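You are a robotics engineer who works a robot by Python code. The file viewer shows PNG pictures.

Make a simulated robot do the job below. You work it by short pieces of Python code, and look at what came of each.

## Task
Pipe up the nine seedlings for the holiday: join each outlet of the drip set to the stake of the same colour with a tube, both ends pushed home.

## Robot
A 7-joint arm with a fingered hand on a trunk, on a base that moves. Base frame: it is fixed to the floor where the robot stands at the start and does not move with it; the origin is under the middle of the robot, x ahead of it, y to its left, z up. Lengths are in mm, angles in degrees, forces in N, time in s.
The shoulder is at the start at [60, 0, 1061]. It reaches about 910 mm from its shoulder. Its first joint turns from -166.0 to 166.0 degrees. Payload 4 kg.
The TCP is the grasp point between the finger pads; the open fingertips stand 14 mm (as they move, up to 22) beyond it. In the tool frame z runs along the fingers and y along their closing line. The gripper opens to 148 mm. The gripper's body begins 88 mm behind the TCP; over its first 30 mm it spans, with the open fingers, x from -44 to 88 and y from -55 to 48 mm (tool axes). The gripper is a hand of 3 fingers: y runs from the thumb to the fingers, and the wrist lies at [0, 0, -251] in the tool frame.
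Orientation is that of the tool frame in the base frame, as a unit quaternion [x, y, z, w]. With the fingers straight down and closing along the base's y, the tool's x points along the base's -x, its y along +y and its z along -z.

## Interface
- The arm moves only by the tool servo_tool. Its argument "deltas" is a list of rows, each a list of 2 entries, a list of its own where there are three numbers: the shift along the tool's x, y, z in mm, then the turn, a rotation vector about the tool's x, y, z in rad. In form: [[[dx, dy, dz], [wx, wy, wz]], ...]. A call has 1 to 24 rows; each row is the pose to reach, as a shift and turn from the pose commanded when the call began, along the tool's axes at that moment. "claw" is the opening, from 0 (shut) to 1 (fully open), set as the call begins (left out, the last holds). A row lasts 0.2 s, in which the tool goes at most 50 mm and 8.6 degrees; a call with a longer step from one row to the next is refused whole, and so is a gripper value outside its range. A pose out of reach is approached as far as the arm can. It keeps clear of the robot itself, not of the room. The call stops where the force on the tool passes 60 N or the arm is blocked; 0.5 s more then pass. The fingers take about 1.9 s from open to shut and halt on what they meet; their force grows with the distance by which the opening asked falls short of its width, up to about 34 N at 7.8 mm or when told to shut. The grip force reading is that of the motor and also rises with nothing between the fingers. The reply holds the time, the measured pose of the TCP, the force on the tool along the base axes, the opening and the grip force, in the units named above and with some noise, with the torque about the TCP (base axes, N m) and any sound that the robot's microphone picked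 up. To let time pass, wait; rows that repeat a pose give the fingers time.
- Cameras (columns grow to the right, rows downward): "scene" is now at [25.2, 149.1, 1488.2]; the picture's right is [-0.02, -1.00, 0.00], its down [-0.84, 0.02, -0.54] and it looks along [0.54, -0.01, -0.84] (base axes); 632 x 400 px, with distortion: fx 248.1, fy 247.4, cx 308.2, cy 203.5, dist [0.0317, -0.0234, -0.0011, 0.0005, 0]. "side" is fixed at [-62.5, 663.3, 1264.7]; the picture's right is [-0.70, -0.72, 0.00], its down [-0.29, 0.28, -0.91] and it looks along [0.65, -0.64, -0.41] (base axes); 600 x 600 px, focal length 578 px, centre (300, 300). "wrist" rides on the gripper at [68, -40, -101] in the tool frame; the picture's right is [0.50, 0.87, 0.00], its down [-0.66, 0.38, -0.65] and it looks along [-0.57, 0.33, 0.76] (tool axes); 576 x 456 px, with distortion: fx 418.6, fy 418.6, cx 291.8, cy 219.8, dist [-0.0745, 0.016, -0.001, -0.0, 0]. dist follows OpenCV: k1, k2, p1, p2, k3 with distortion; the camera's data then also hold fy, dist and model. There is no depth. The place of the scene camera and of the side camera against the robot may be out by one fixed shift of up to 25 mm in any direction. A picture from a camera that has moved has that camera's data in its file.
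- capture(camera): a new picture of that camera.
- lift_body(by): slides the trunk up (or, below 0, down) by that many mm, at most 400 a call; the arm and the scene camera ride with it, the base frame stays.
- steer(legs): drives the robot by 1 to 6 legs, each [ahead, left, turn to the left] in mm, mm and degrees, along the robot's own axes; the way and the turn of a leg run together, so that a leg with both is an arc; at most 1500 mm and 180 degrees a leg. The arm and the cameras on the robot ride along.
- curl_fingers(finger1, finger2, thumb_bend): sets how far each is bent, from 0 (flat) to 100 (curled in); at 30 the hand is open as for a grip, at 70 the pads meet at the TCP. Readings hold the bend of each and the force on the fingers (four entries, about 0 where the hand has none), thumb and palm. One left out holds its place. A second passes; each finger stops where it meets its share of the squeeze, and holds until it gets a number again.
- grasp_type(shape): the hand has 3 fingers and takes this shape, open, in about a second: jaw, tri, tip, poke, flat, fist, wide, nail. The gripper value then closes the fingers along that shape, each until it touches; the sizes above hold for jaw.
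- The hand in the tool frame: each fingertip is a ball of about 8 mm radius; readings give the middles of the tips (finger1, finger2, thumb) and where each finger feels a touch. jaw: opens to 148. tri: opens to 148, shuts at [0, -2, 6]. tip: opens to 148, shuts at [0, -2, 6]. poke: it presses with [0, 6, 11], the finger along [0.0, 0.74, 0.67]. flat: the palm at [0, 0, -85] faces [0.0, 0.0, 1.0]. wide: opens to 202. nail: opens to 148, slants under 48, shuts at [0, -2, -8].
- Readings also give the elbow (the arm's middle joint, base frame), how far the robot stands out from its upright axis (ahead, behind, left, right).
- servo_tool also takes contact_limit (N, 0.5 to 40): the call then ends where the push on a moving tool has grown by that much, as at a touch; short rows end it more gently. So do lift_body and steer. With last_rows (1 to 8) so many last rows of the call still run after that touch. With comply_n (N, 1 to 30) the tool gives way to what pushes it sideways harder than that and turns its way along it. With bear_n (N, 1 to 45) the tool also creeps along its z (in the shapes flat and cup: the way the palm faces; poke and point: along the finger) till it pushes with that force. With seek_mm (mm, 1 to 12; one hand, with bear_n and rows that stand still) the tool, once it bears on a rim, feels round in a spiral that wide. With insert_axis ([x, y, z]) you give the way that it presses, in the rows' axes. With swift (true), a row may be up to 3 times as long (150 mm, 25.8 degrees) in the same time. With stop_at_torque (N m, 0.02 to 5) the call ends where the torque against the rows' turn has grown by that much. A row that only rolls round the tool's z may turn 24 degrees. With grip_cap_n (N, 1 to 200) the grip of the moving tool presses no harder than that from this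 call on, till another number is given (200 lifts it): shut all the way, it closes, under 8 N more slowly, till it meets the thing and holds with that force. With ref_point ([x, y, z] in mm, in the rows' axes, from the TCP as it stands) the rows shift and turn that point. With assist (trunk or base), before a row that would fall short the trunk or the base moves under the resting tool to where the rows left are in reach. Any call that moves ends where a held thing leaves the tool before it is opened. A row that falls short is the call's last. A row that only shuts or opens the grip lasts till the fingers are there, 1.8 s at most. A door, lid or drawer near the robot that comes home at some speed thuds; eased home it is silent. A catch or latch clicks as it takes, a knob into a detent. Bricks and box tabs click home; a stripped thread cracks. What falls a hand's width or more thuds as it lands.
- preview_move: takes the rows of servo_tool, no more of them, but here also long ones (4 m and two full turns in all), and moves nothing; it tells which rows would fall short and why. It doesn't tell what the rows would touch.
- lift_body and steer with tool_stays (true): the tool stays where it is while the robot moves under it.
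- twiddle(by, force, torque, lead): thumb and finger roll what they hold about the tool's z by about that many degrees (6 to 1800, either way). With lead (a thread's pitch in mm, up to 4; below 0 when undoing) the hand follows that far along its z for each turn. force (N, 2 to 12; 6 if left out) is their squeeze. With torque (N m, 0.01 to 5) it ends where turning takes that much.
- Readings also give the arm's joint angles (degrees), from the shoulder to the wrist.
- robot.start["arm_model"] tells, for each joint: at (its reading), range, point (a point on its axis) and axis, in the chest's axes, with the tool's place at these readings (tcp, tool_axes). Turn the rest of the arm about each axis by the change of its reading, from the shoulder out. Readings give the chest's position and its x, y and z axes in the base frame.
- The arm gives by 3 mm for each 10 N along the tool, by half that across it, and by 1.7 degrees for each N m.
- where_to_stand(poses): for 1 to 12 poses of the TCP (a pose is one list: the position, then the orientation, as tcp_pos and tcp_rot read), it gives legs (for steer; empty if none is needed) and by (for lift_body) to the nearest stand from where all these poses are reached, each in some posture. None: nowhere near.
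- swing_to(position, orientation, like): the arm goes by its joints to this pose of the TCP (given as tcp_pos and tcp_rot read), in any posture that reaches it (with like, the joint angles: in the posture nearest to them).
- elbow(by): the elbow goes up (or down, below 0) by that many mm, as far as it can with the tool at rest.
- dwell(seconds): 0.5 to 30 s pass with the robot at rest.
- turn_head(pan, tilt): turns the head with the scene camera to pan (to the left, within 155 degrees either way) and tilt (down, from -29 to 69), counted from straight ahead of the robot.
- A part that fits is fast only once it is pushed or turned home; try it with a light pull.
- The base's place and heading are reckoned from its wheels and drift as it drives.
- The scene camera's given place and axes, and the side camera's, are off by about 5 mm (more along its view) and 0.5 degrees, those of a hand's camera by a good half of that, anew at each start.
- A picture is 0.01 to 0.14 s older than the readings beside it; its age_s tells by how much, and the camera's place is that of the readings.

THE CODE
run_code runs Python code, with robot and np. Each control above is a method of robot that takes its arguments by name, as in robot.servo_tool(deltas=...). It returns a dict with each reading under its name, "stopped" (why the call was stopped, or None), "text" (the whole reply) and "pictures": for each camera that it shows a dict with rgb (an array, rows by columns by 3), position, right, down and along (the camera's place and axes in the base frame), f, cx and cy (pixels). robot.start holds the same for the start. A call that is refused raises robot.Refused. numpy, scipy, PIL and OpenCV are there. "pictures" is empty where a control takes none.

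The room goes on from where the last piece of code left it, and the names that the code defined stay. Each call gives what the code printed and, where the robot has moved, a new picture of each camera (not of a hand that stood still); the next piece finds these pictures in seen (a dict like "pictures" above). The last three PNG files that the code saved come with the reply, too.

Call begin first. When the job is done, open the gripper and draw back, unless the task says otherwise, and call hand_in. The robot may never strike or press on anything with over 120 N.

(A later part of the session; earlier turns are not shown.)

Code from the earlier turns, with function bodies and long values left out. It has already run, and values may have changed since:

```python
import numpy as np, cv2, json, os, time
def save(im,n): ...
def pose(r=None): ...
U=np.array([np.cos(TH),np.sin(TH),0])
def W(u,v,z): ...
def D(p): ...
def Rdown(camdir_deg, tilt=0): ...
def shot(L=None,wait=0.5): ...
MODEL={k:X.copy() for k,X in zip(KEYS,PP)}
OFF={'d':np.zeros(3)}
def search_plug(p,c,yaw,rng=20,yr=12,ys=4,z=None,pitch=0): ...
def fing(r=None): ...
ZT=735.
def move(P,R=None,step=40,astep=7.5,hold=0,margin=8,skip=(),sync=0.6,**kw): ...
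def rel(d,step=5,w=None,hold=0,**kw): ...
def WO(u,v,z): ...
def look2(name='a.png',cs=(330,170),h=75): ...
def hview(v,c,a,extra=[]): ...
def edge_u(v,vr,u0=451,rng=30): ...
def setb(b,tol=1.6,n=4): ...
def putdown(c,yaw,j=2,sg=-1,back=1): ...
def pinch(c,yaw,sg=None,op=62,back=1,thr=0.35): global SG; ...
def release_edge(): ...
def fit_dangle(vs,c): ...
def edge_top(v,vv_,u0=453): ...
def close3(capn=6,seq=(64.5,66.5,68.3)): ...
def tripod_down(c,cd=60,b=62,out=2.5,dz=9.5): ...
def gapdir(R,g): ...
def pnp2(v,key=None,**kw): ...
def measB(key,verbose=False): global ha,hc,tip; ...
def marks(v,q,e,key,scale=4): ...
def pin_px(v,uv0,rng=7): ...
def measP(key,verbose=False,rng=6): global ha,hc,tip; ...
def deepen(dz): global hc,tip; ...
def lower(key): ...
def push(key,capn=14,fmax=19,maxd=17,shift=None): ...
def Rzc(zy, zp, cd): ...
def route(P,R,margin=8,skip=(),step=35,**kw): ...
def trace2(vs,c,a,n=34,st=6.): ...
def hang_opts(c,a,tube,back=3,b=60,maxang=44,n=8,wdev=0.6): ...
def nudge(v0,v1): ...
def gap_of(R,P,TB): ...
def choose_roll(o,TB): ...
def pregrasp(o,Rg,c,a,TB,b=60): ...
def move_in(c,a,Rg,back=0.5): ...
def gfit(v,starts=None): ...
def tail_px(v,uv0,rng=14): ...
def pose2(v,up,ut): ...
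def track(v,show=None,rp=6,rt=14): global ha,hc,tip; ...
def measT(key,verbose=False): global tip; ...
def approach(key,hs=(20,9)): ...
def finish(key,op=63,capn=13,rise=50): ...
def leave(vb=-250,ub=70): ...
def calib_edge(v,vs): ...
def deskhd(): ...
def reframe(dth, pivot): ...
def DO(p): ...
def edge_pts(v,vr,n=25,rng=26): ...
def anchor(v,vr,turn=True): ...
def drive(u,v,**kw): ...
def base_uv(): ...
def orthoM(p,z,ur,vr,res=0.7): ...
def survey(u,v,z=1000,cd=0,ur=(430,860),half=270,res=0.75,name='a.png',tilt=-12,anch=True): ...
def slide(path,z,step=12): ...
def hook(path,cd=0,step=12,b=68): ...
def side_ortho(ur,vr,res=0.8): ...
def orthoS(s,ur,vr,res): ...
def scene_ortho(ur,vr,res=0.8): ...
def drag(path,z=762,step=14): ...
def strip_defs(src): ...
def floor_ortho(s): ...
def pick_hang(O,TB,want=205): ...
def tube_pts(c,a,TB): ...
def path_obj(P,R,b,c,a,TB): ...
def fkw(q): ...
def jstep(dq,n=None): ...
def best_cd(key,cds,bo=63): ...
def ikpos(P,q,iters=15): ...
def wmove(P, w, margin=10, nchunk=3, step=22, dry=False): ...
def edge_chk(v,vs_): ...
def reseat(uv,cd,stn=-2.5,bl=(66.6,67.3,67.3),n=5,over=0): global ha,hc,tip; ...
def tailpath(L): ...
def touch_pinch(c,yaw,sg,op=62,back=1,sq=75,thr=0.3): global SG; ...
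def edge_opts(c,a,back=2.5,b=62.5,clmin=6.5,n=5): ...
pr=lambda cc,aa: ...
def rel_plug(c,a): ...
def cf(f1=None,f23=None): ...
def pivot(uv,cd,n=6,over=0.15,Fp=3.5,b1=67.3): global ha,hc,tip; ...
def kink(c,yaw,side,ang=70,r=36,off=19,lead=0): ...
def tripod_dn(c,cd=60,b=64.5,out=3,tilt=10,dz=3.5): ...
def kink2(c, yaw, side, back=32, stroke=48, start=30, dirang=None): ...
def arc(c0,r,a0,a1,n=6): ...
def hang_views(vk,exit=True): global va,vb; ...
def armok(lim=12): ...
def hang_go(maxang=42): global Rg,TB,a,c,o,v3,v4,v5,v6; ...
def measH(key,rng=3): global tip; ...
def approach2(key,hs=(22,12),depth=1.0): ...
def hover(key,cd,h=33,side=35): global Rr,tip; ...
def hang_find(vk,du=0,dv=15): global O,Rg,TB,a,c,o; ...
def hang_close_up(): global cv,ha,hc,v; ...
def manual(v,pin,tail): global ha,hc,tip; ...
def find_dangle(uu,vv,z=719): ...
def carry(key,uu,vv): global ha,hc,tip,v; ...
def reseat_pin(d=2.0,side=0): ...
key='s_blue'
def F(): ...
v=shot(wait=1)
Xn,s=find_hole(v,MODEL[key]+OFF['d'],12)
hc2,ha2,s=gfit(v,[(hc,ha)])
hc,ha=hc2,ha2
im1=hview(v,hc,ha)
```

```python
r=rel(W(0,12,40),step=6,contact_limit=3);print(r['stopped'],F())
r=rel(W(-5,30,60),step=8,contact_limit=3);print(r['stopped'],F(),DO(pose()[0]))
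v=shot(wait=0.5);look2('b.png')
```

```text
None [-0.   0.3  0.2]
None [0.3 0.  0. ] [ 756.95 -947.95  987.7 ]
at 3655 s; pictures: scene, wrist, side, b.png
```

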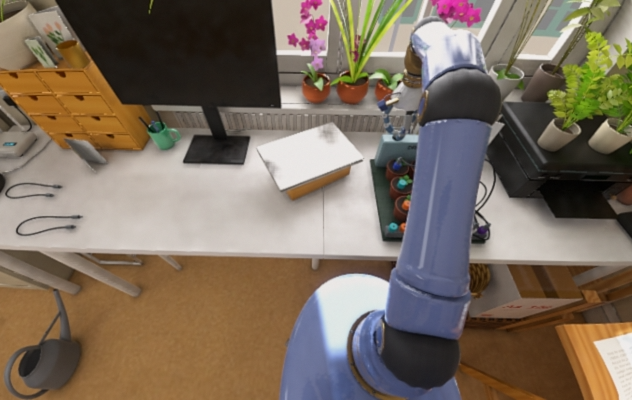

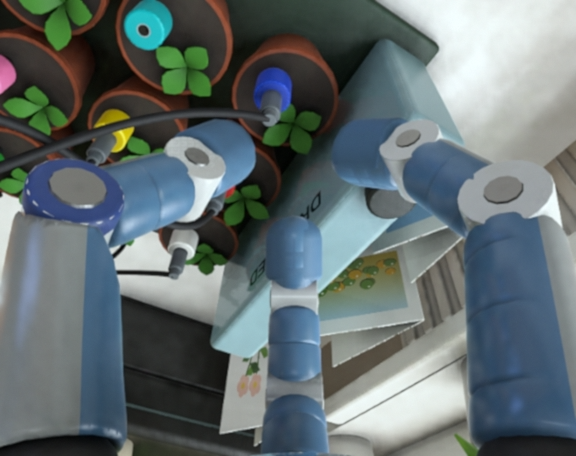

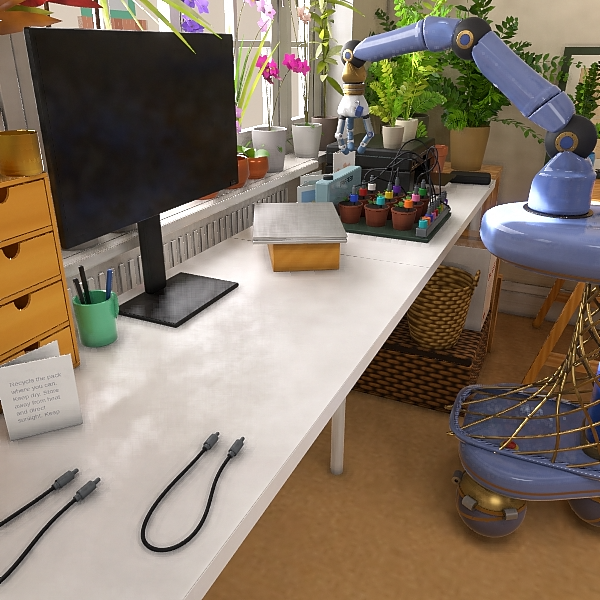

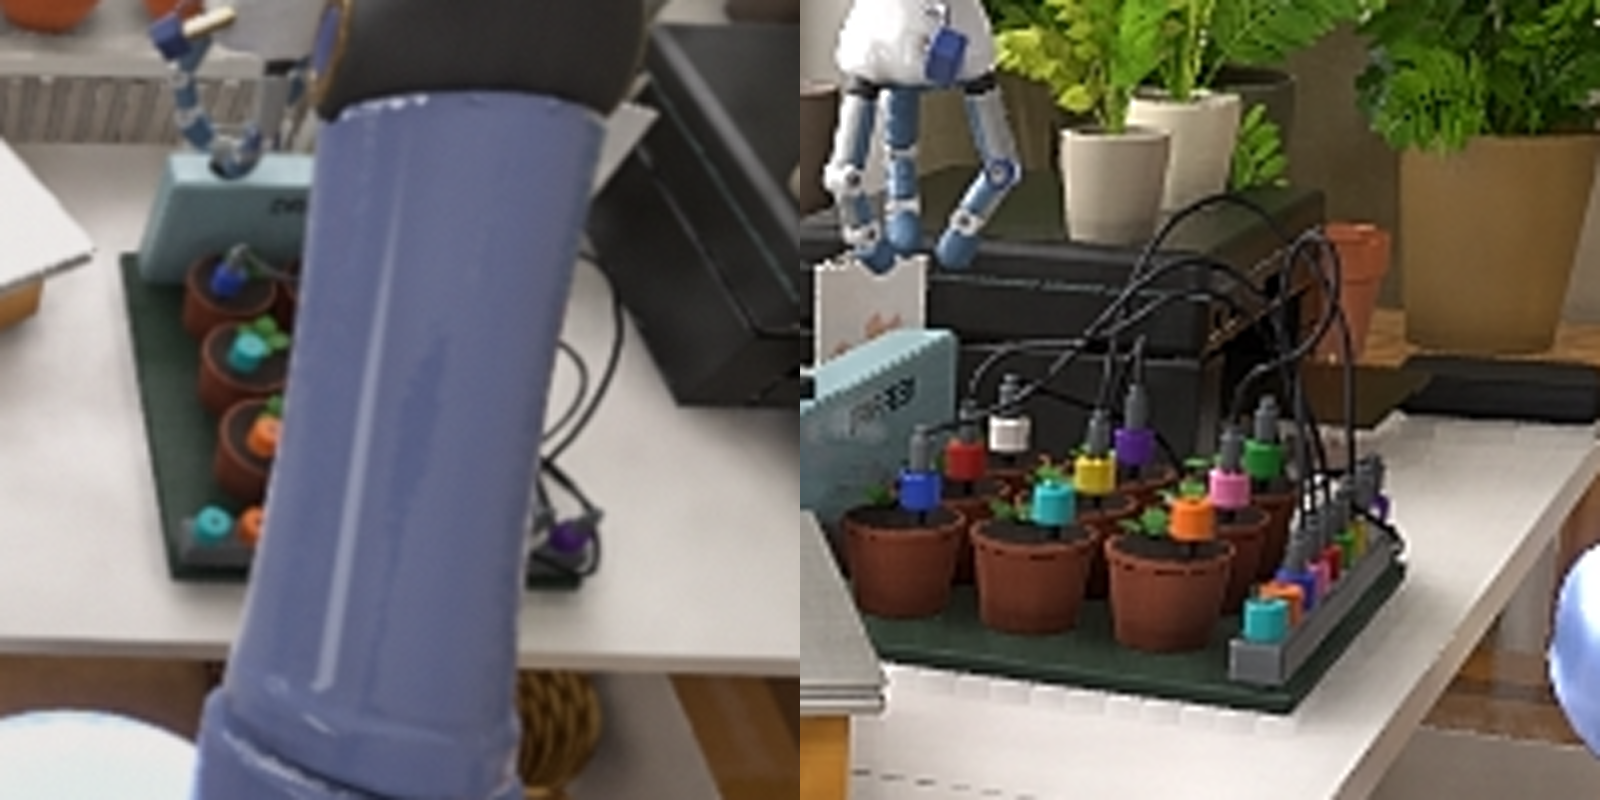

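```python
move(WO(700,-900,1090),Rdown(-40),step=25)
move(WO(480,-850,1090),Rdown(0),step=30)
print(base_uv())
drive(90,-500);print(base_uv())
drive(90,-100);print(base_uv())
p=survey(560,100,z=1000,cd=20,ur=(430,860),half=330)
print(D(OFF['d']),base_uv())
```

```text
[ 121.16 -840.71]
base [ 141.76 -497.06] 16.2 None
[  95.17 -508.11]
base [ 140.55 -109.17] 15.2 None
[  93.97 -120.22]
no edge
[46.58 11.05  0.  ] [  93.98 -120.54]
at 3668 s; pictures: scene, wrist, side, a.png
```

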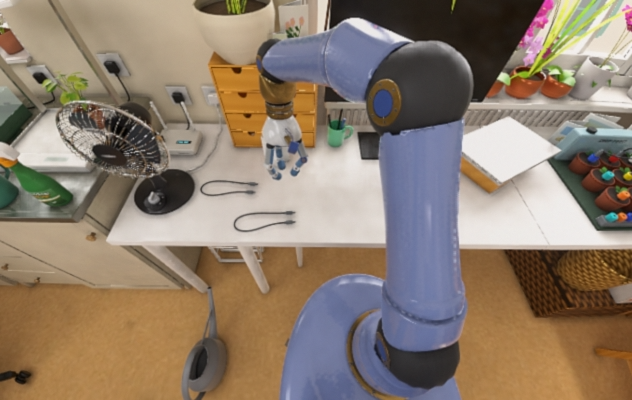

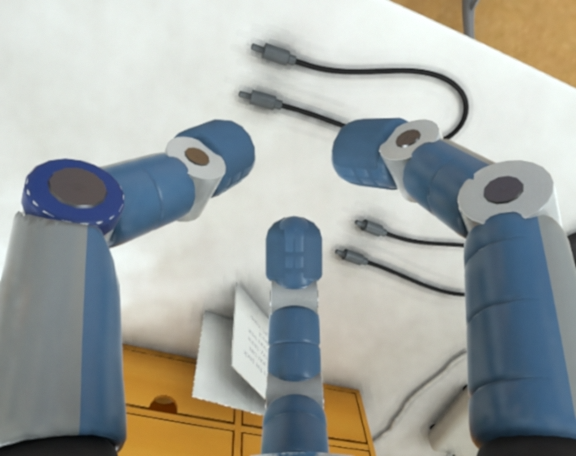

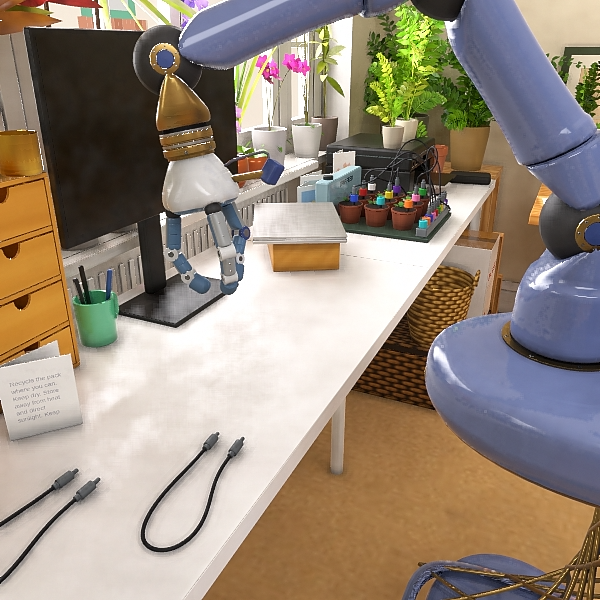

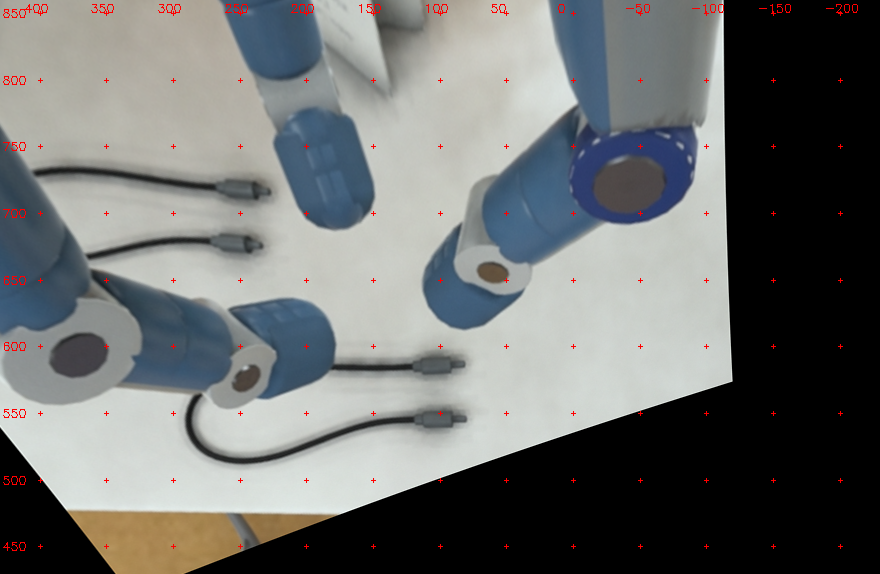

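```python
setb([30,30,30])
p=survey(500,100,z=1030,cd=0,ur=(430,860),half=400,res=0.8)
print(D(OFF['d']),base_uv())
```

```text
no edge
[46.58 11.05  0.  ] [  93.98 -120.54]
at 3673 s; pictures: scene, wrist, side, a.png
```

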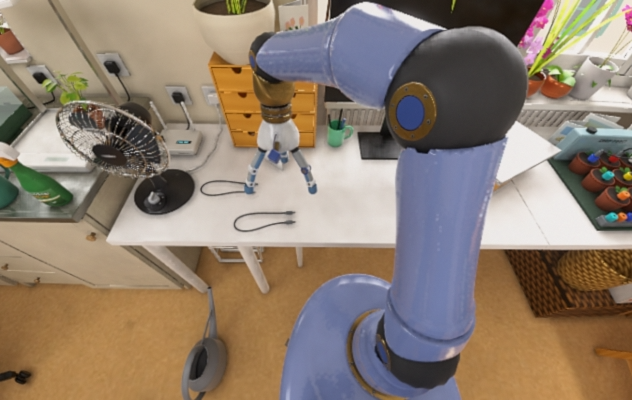

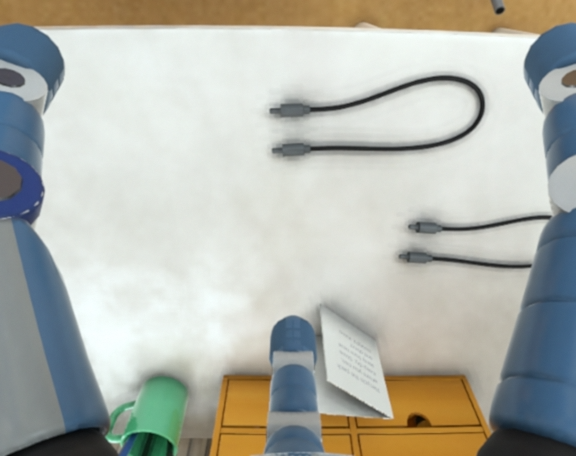

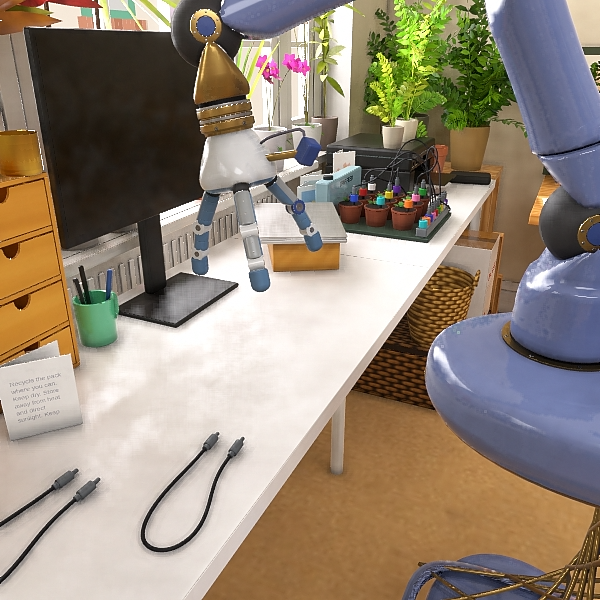

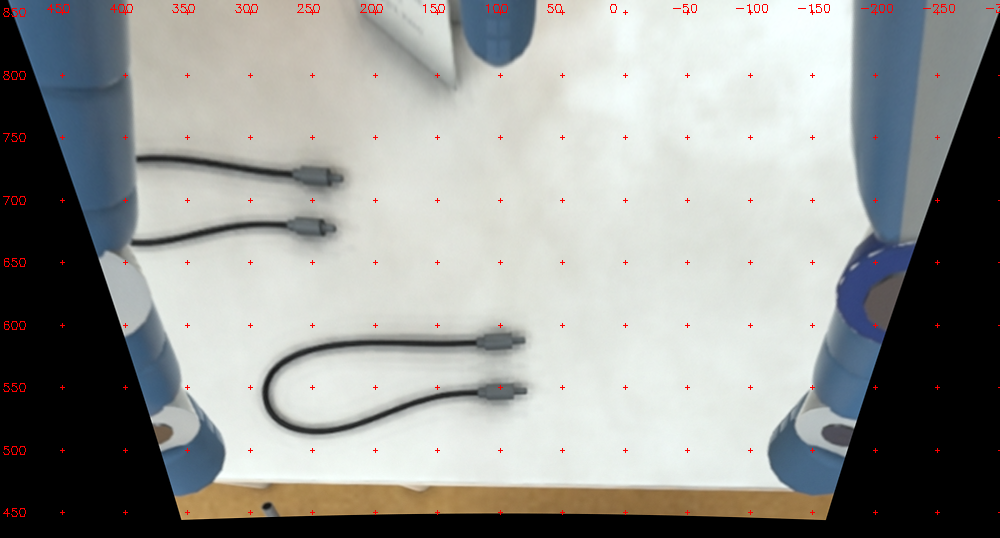

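```python
OFF['d']=OFF['d']+U*20
anchor(p,(-110,300));print(D(OFF['d']),base_uv(),deskhd())
anchor(p,(-110,300))
save(orthoM(p,ZT+3,(430,860),(-300,500),res=0.8),'a.png')
for u_,v_ in [(567,99),(527,99),(699,247),(658,252)]:
    f=search_plug(p,WO(u_,v_,741),-90);print(DO(f[0]),np.round(f[1:],2))
```

```text
edge du 1.8 dth -0.4 inl 15 25
[67.59 14.7   0.  ] [  73.74 -123.19] 15.770594799404815
edge du -0.1 dth -0.02 inl 14 25
[564.24 102.5  741.  ] [-86.44   0.     0.72]
[524.38 100.68 741.  ] [-86.66   0.     0.72]
[694.29 248.09 741.  ] [-93.58   0.     0.72]
[654.33 253.03 741.  ] [-93.38   0.     0.75]
at 3673 s; pictures: a.png
```

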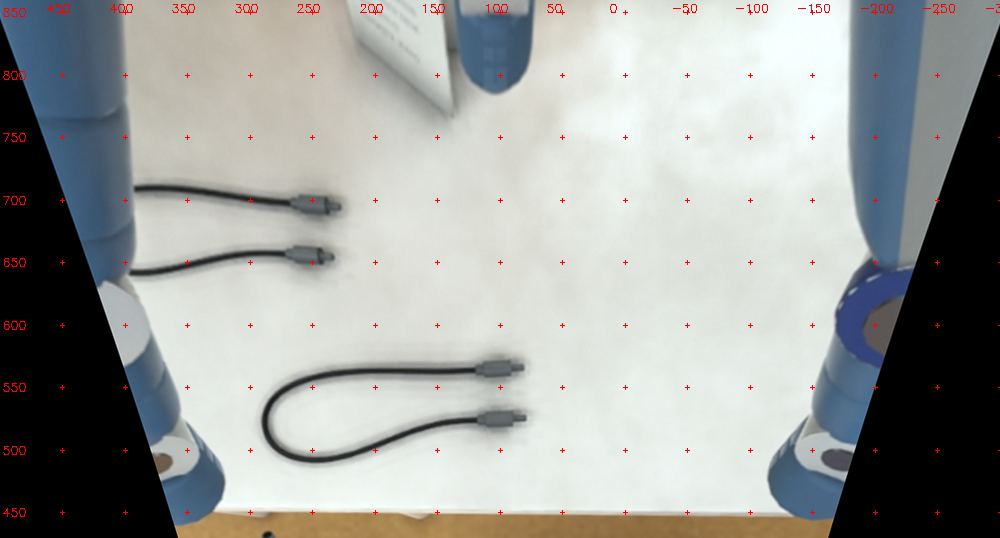

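```python
f=search_plug(p,WO(564,102,741),-87)
res_=pinch(f[0],f[1],1,op=63,back=0)
```

```text
plug [631.96 118.09 741.  ] [-86.59   0.     0.55] shift [0.14 0.89 0.  ]
touch dz -0.4
  bend [68.0, 67.0, 100.0] tips [[11.8, 6.0, 4.7], [-14.0, 5.9, 5.1], [0.4, 28.5, -39.5]] touch [[6.2, 5.7, 6.2], [-6.5, 5.5, 6.5], None] ff [3.0, 3.2, 0.1, 0.0, 0.0, 0.0] F [-0.4, 0.3, -0.5] gf 2.7
at 3691 s; pictures: scene, wrist, side, a.png
```

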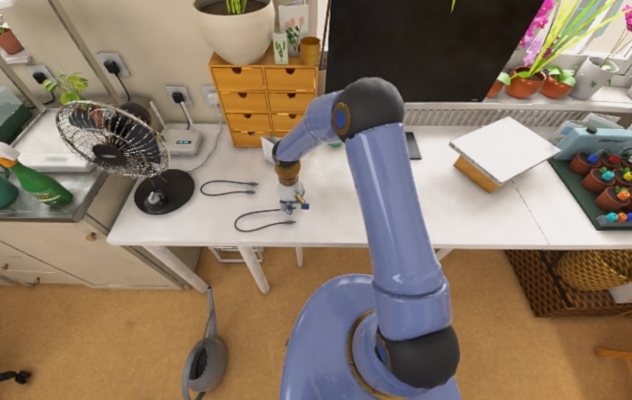

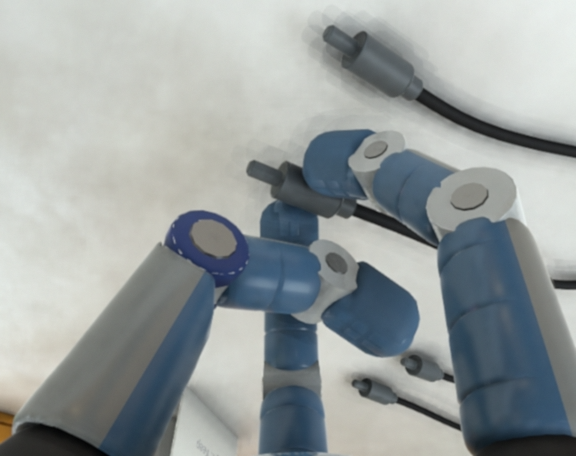

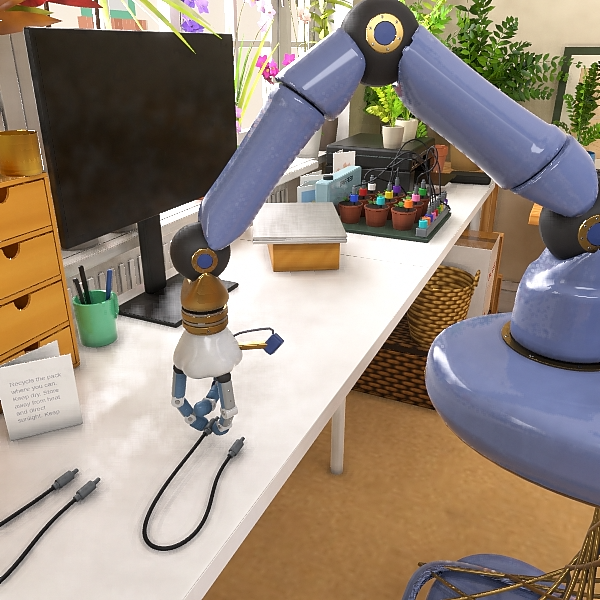

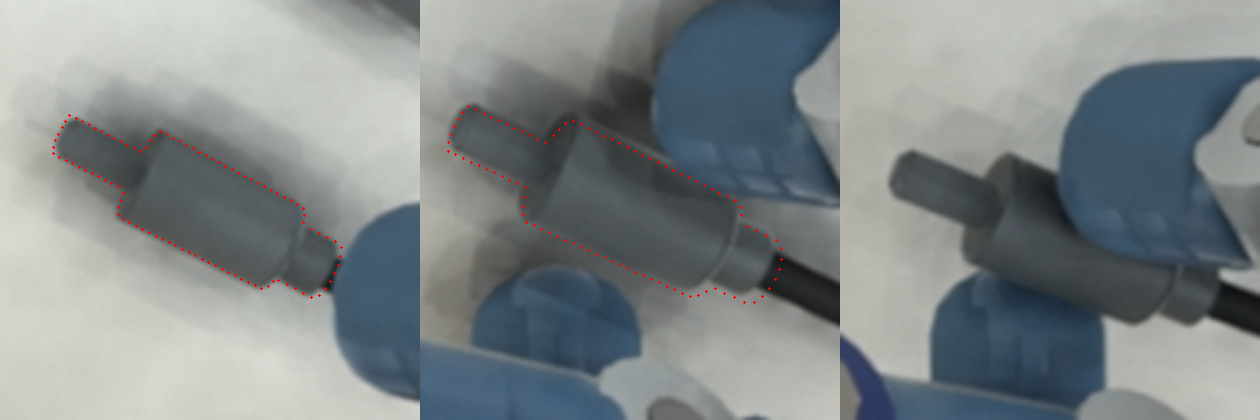

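```python
ims=[]
def so(): return side_ortho((450,820),(-250,380),res=1.2)
drag([(600,40,-80)],z=759);ims.append(so())
drag([(640,-30,-75)],z=759);ims.append(so())
save(np.vstack(ims),'a.png');fing()
```

```text
bend [68.0, 67.0, 100.0] tips [[11.8, 6.0, 4.7], [-14.0, 5.9, 5.1], [0.0, 27.1, -38.8]] touch [[5.5, 5.6, 7.8], [-7.0, 4.5, 5.9], None] ff [3.1, 3.2, 0.0, 0.0, 0.1, 0.1] F [-0.2, -0.6, -0.5] gf 2.9
at 3695 s; pictures: scene, wrist, side, a.png
```

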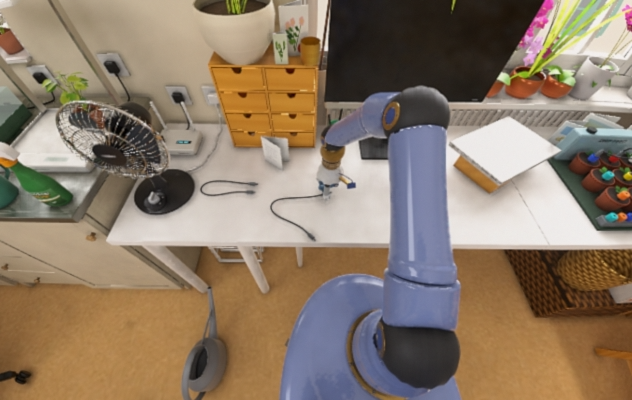

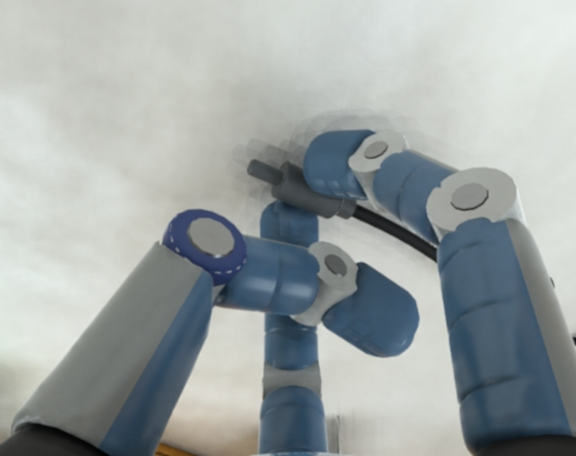

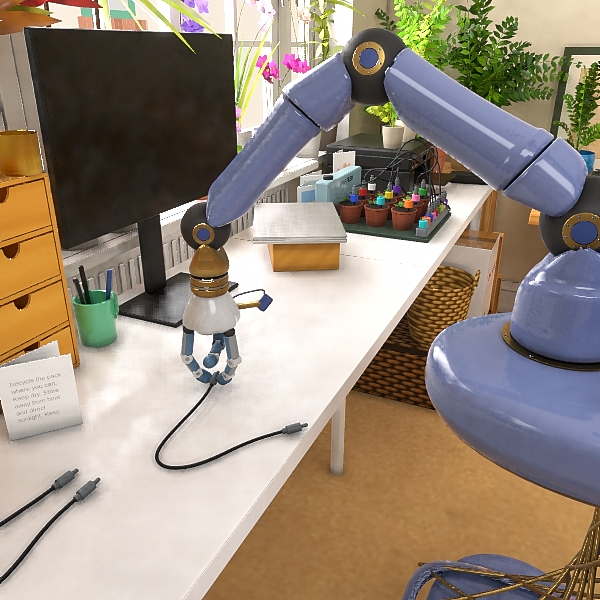

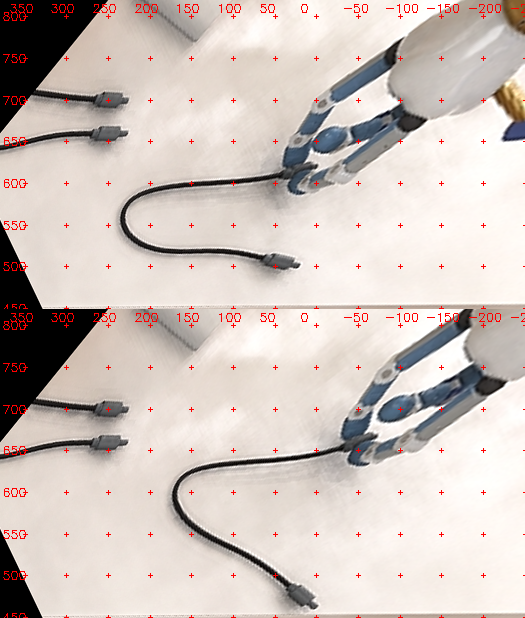

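```python
ims=[]
drag([(690,-40,-70)],z=759,step=8);ims.append(so())
drag([(730,-70,-70)],z=759,step=8);ims.append(so())
save(np.vstack(ims),'a.png');fing()
```

```text
bend [68.0, 67.0, 100.0] tips [[11.8, 6.0, 4.7], [-14.0, 5.9, 5.1], [0.2, 27.8, -38.0]] touch [[5.6, 6.1, 6.6], [-7.1, 5.3, 8.1], None] ff [2.9, 3.1, 0.0, 0.1, 0.0, 0.0] F [0.4, -0.2, 0.7] gf 3.5
at 3699 s; pictures: scene, wrist, side, a.png
```

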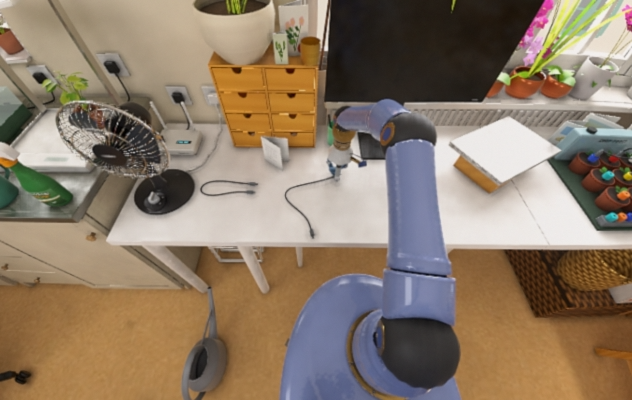

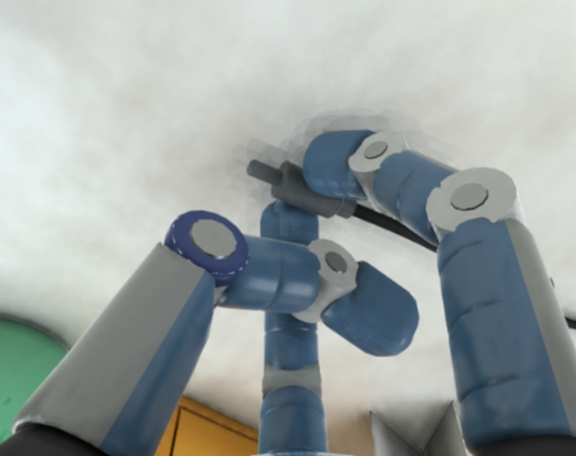

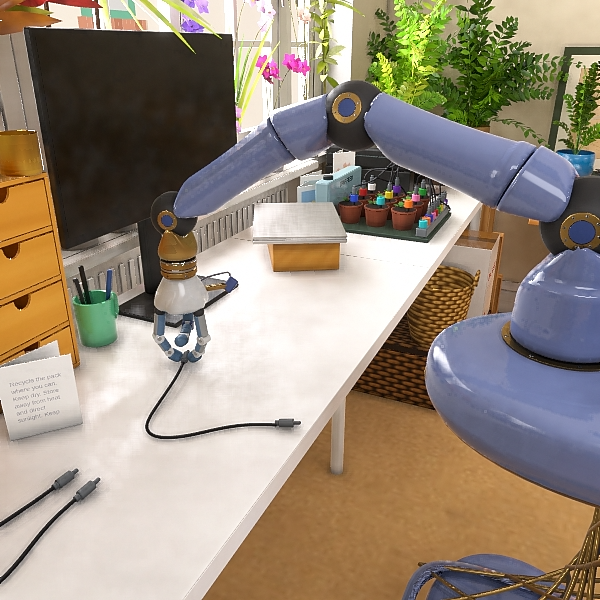

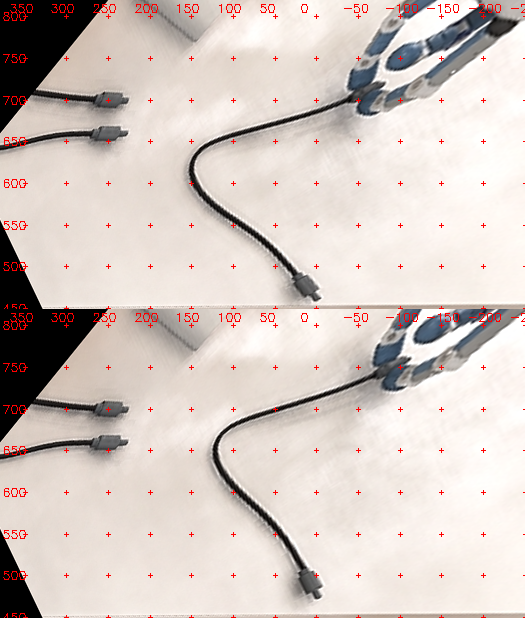

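```python
ims=[]
def so(): return side_ortho((450,820),(-300,200),res=1.0)
drag([(730,-130,-75)],z=759,step=7);ims.append(so())
drag([(730,-190,-75)],z=759,step=7);ims.append(so())
save(np.hstack(ims),'a.png');fing()
```

```text
bend [68.0, 67.0, 100.0] tips [[11.8, 6.0, 4.7], [-14.0, 5.9, 5.1], [0.1, 28.3, -38.7]] touch [[5.9, 5.7, 7.3], [-7.6, 5.0, 6.7], None] ff [3.0, 3.0, 0.1, 0.0, 0.1, 0.1] F [0.3, -0.1, 0.0] gf 2.9
at 3709 s; pictures: scene, wrist, side, a.png
```

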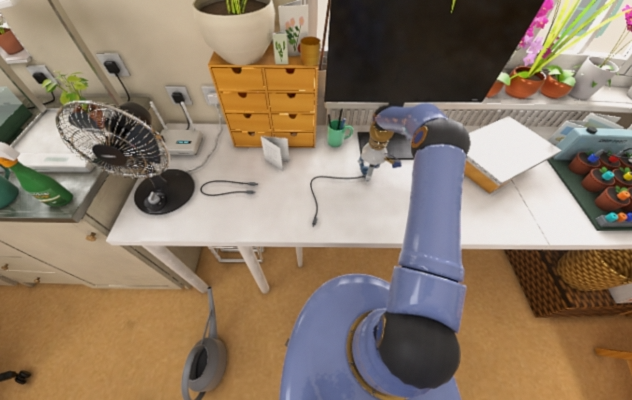

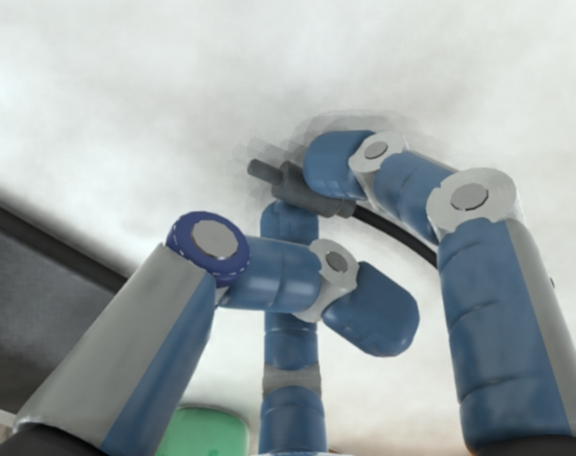

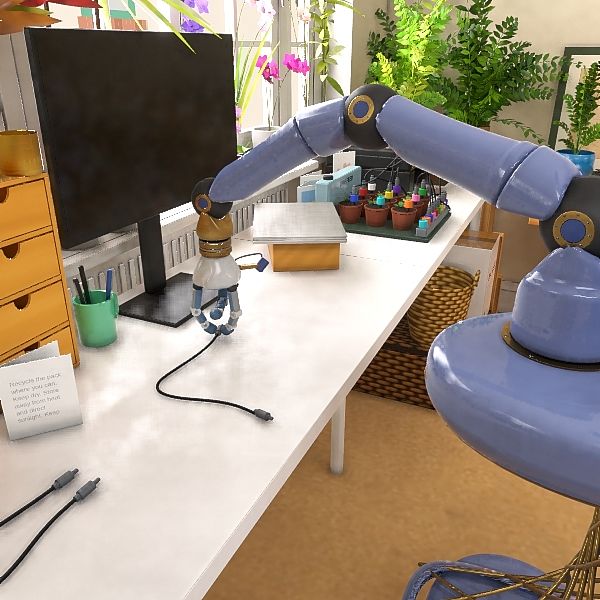

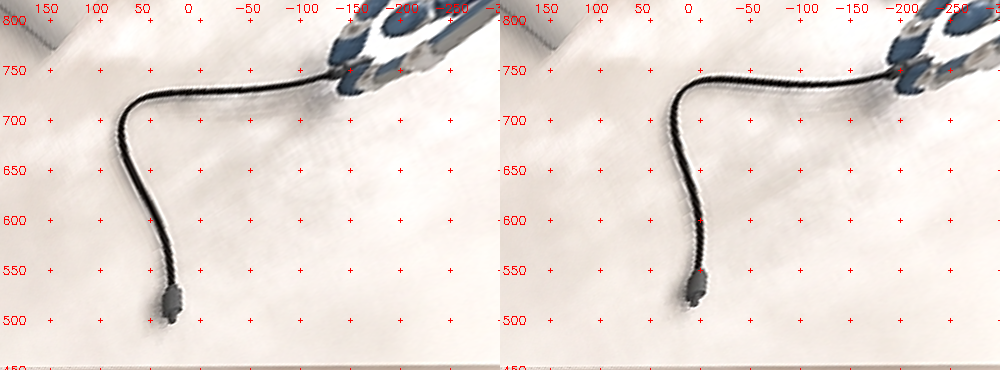

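```python
drag([(715,-180,-80)],z=759,step=7)
release_edge()
setb([30,30,30])
p=survey(500,-40,z=960,cd=0,ur=(430,800),half=270,res=0.6)
f=search_plug(p,WO(528,3,741),175,yr=20);print(DO(f[0]),np.round(f[1:],2))
```

```text
no edge
[566.53 -10.61 741.  ] [182.25   0.     0.79]
at 3731 s; pictures: scene, wrist, side, a.png
```

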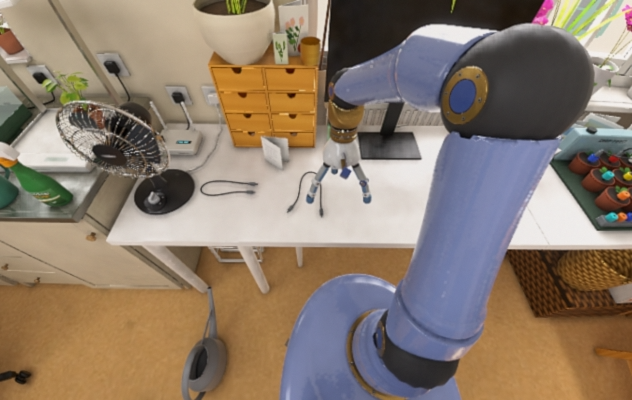

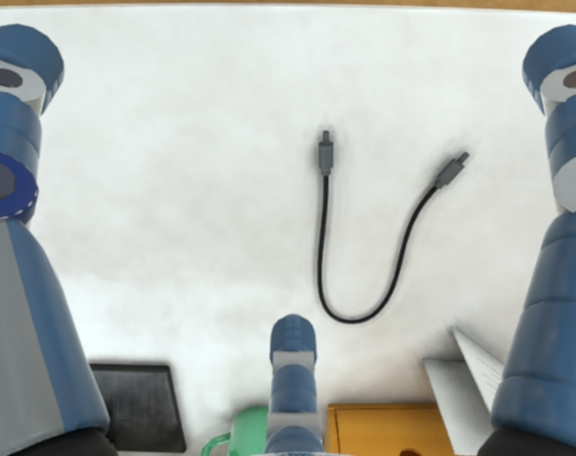

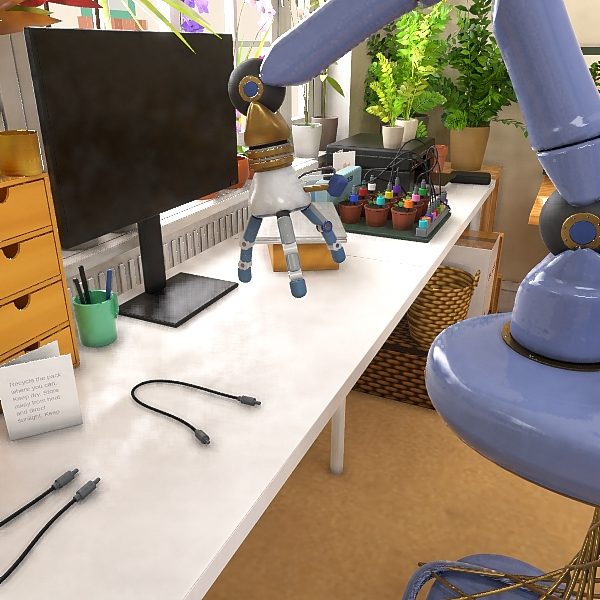

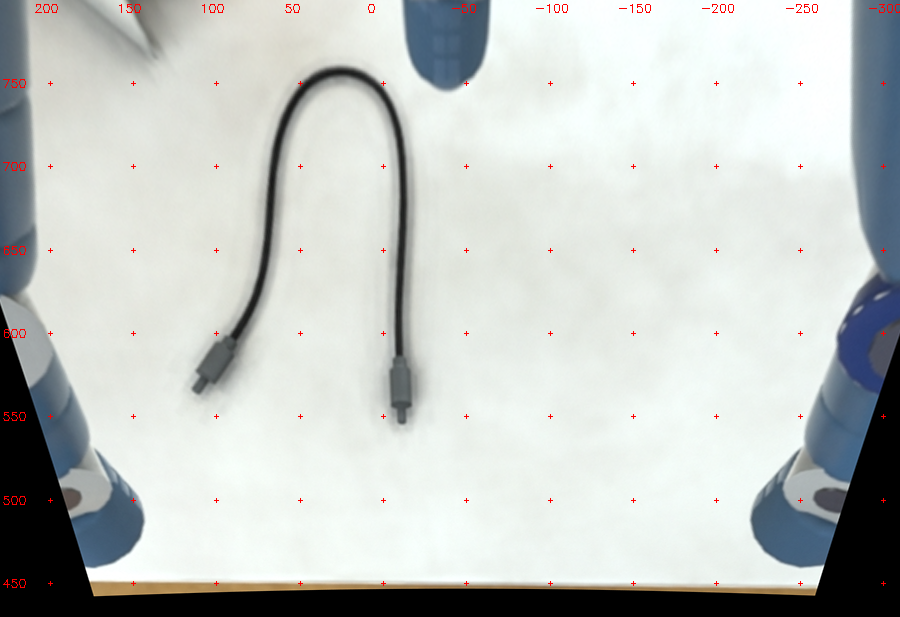

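```python
hook(arc((584,-10),130,15,-65,7),cd=-20,step=6)
setb([30,30,30])
p=survey(500,-60,z=960,cd=0,ur=(430,800),half=270,res=0.6,anch=False)
```

```text
touch z 750.0
at 3760 s; pictures: scene, wrist, side, a.png
```

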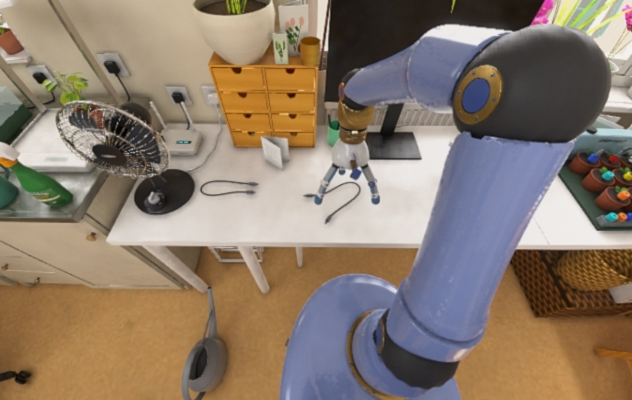

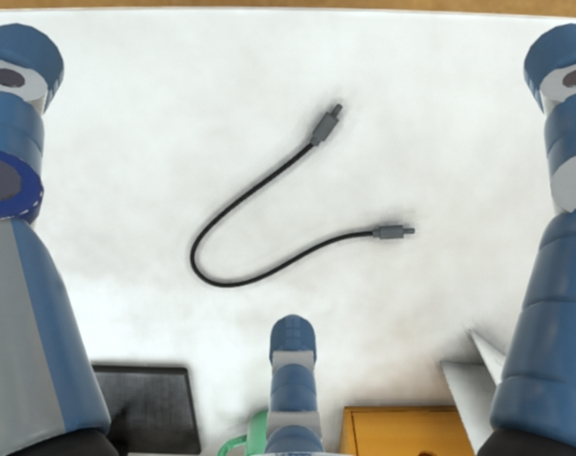

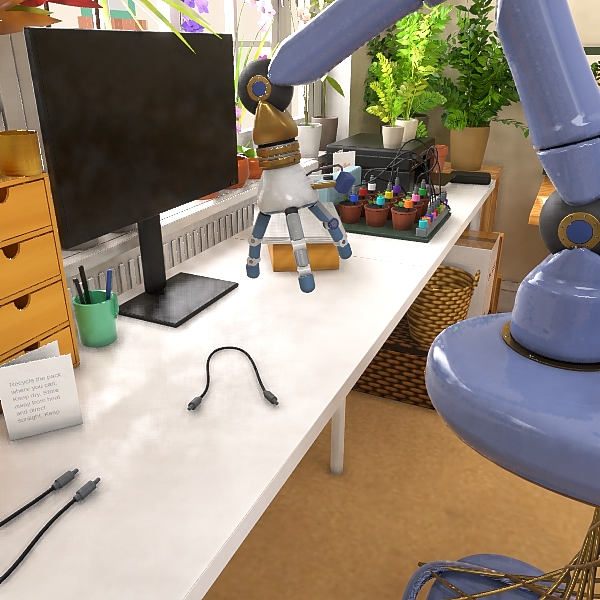

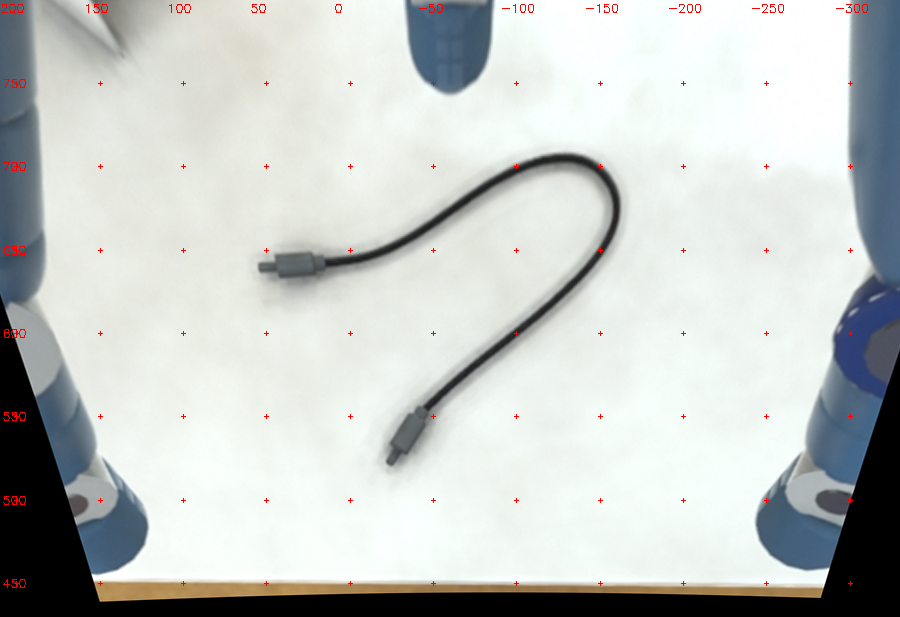

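```python
f=search_plug(p,WO(539,-33,741),148,yr=12);print(DO(f[0]),np.round(f[1:],2))
t=np.array([576,-66.]);n=np.array([np.cos(np.radians(40)),np.sin(np.radians(40))])
hook([t-31*n,t-18*n,t+40*n],cd=40,step=6)
setb([30,30,30])
p=survey(500,-60,z=960,cd=0,ur=(430,800),half=270,res=0.6,anch=False)
```

```text
[538.95 -34.82 741.  ] [147.43   0.     0.8 ]
touch z 749.5
at 3783 s; pictures: scene, wrist, side, a.png
```

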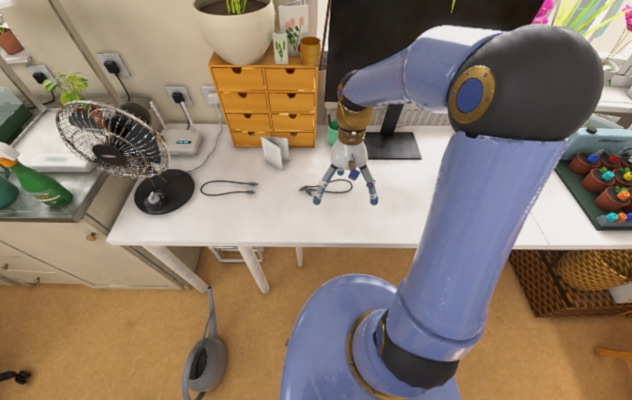

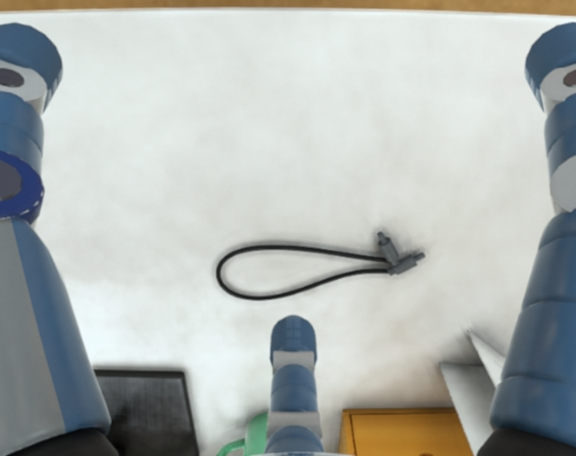

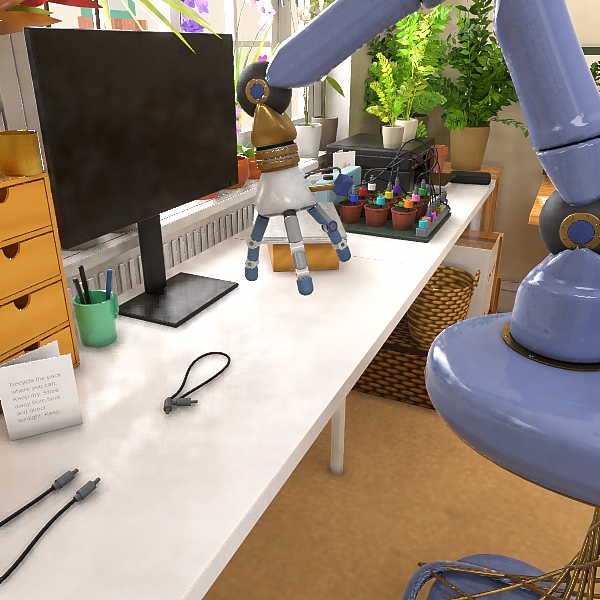

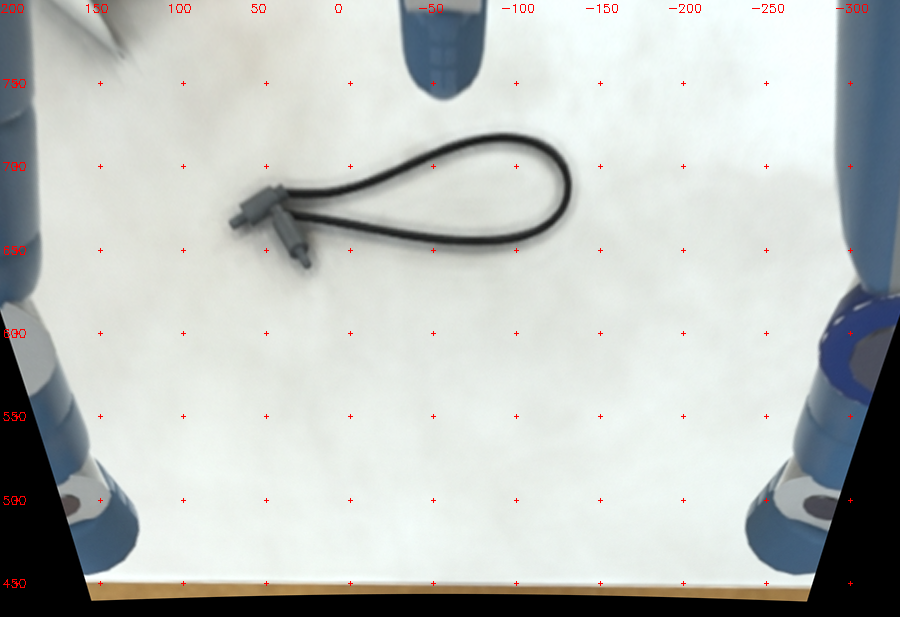

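```python
hook(arc((672,43),125,-112,-80,4),cd=0,step=6)
setb([30,30,30])
p=survey(540,-20,z=930,cd=0,ur=(500,800),half=200,res=0.45,anch=False)
```

```text
touch z 749.9
at 3802 s; pictures: scene, wrist, side, a.png
```

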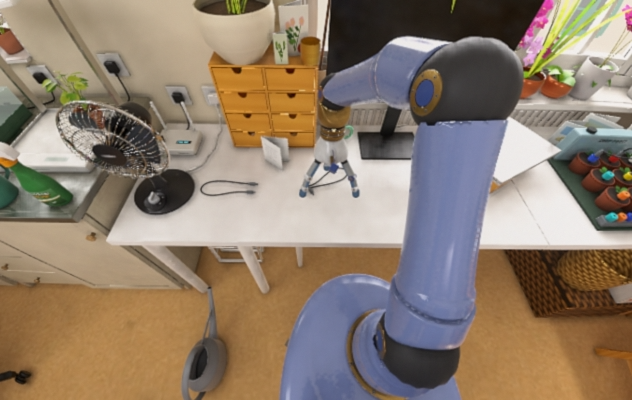

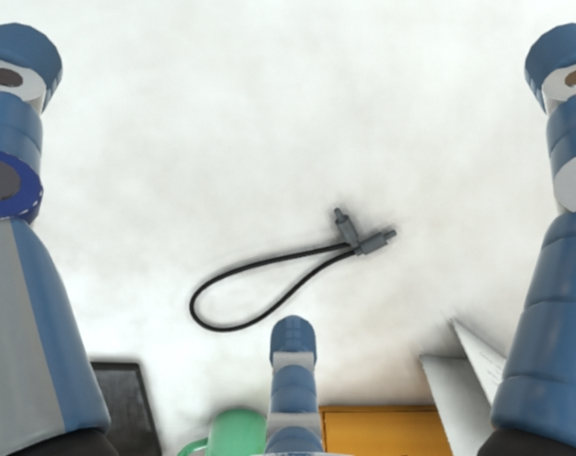

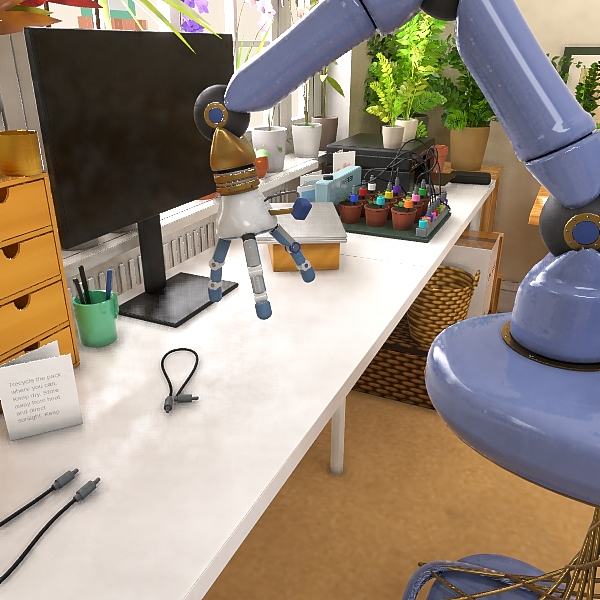

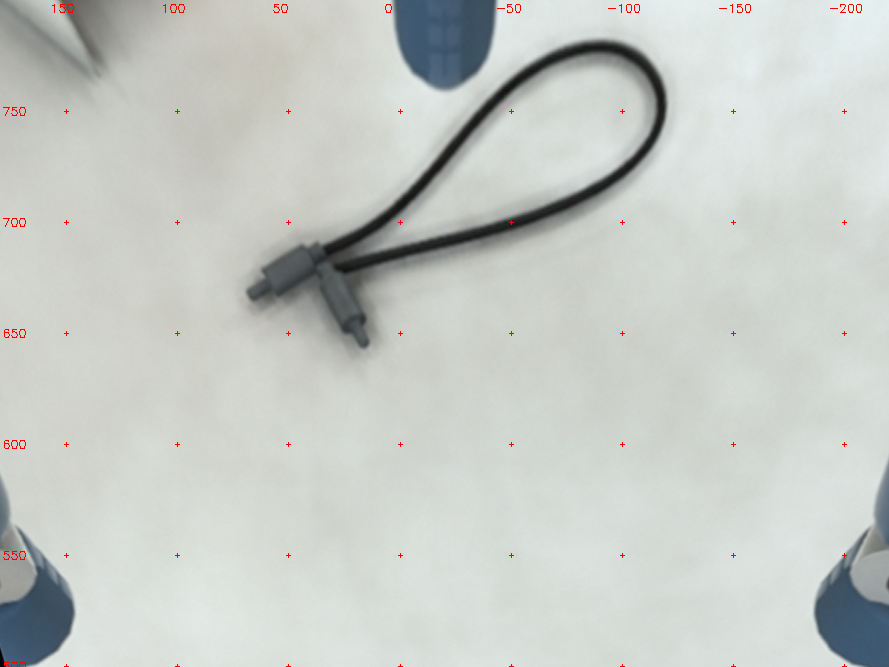

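```python
f=search_plug(p,WO(663,26,741),-152,rng=6);print(DO(f[0]),np.round(f[1:],2))
res_=pinch(f[0],f[1],1,op=63.5,back=0)
```

```text
[661.54  25.27 741.  ] [-151.26    0.      0.43]
plug [730.69  41.33 741.  ] [-151.29    0.      0.37] shift [1.56 1.36 0.  ]
touch dz -0.5
  bend [64.0, 69.0, 100.0] tips [[14.3, 8.8, 8.7], [-10.5, 3.8, 5.9], [-0.3, 27.1, -41.8]] touch [[9.3, 6.4, 7.9], [-4.4, 5.0, 6.9], None] ff [3.3, 3.3, 0.0, 0.0, 0.1, 0.1] F [0.6, 1.4, 0.5] gf 3.1
at 3822 s; pictures: scene, wrist, side, a.png
```

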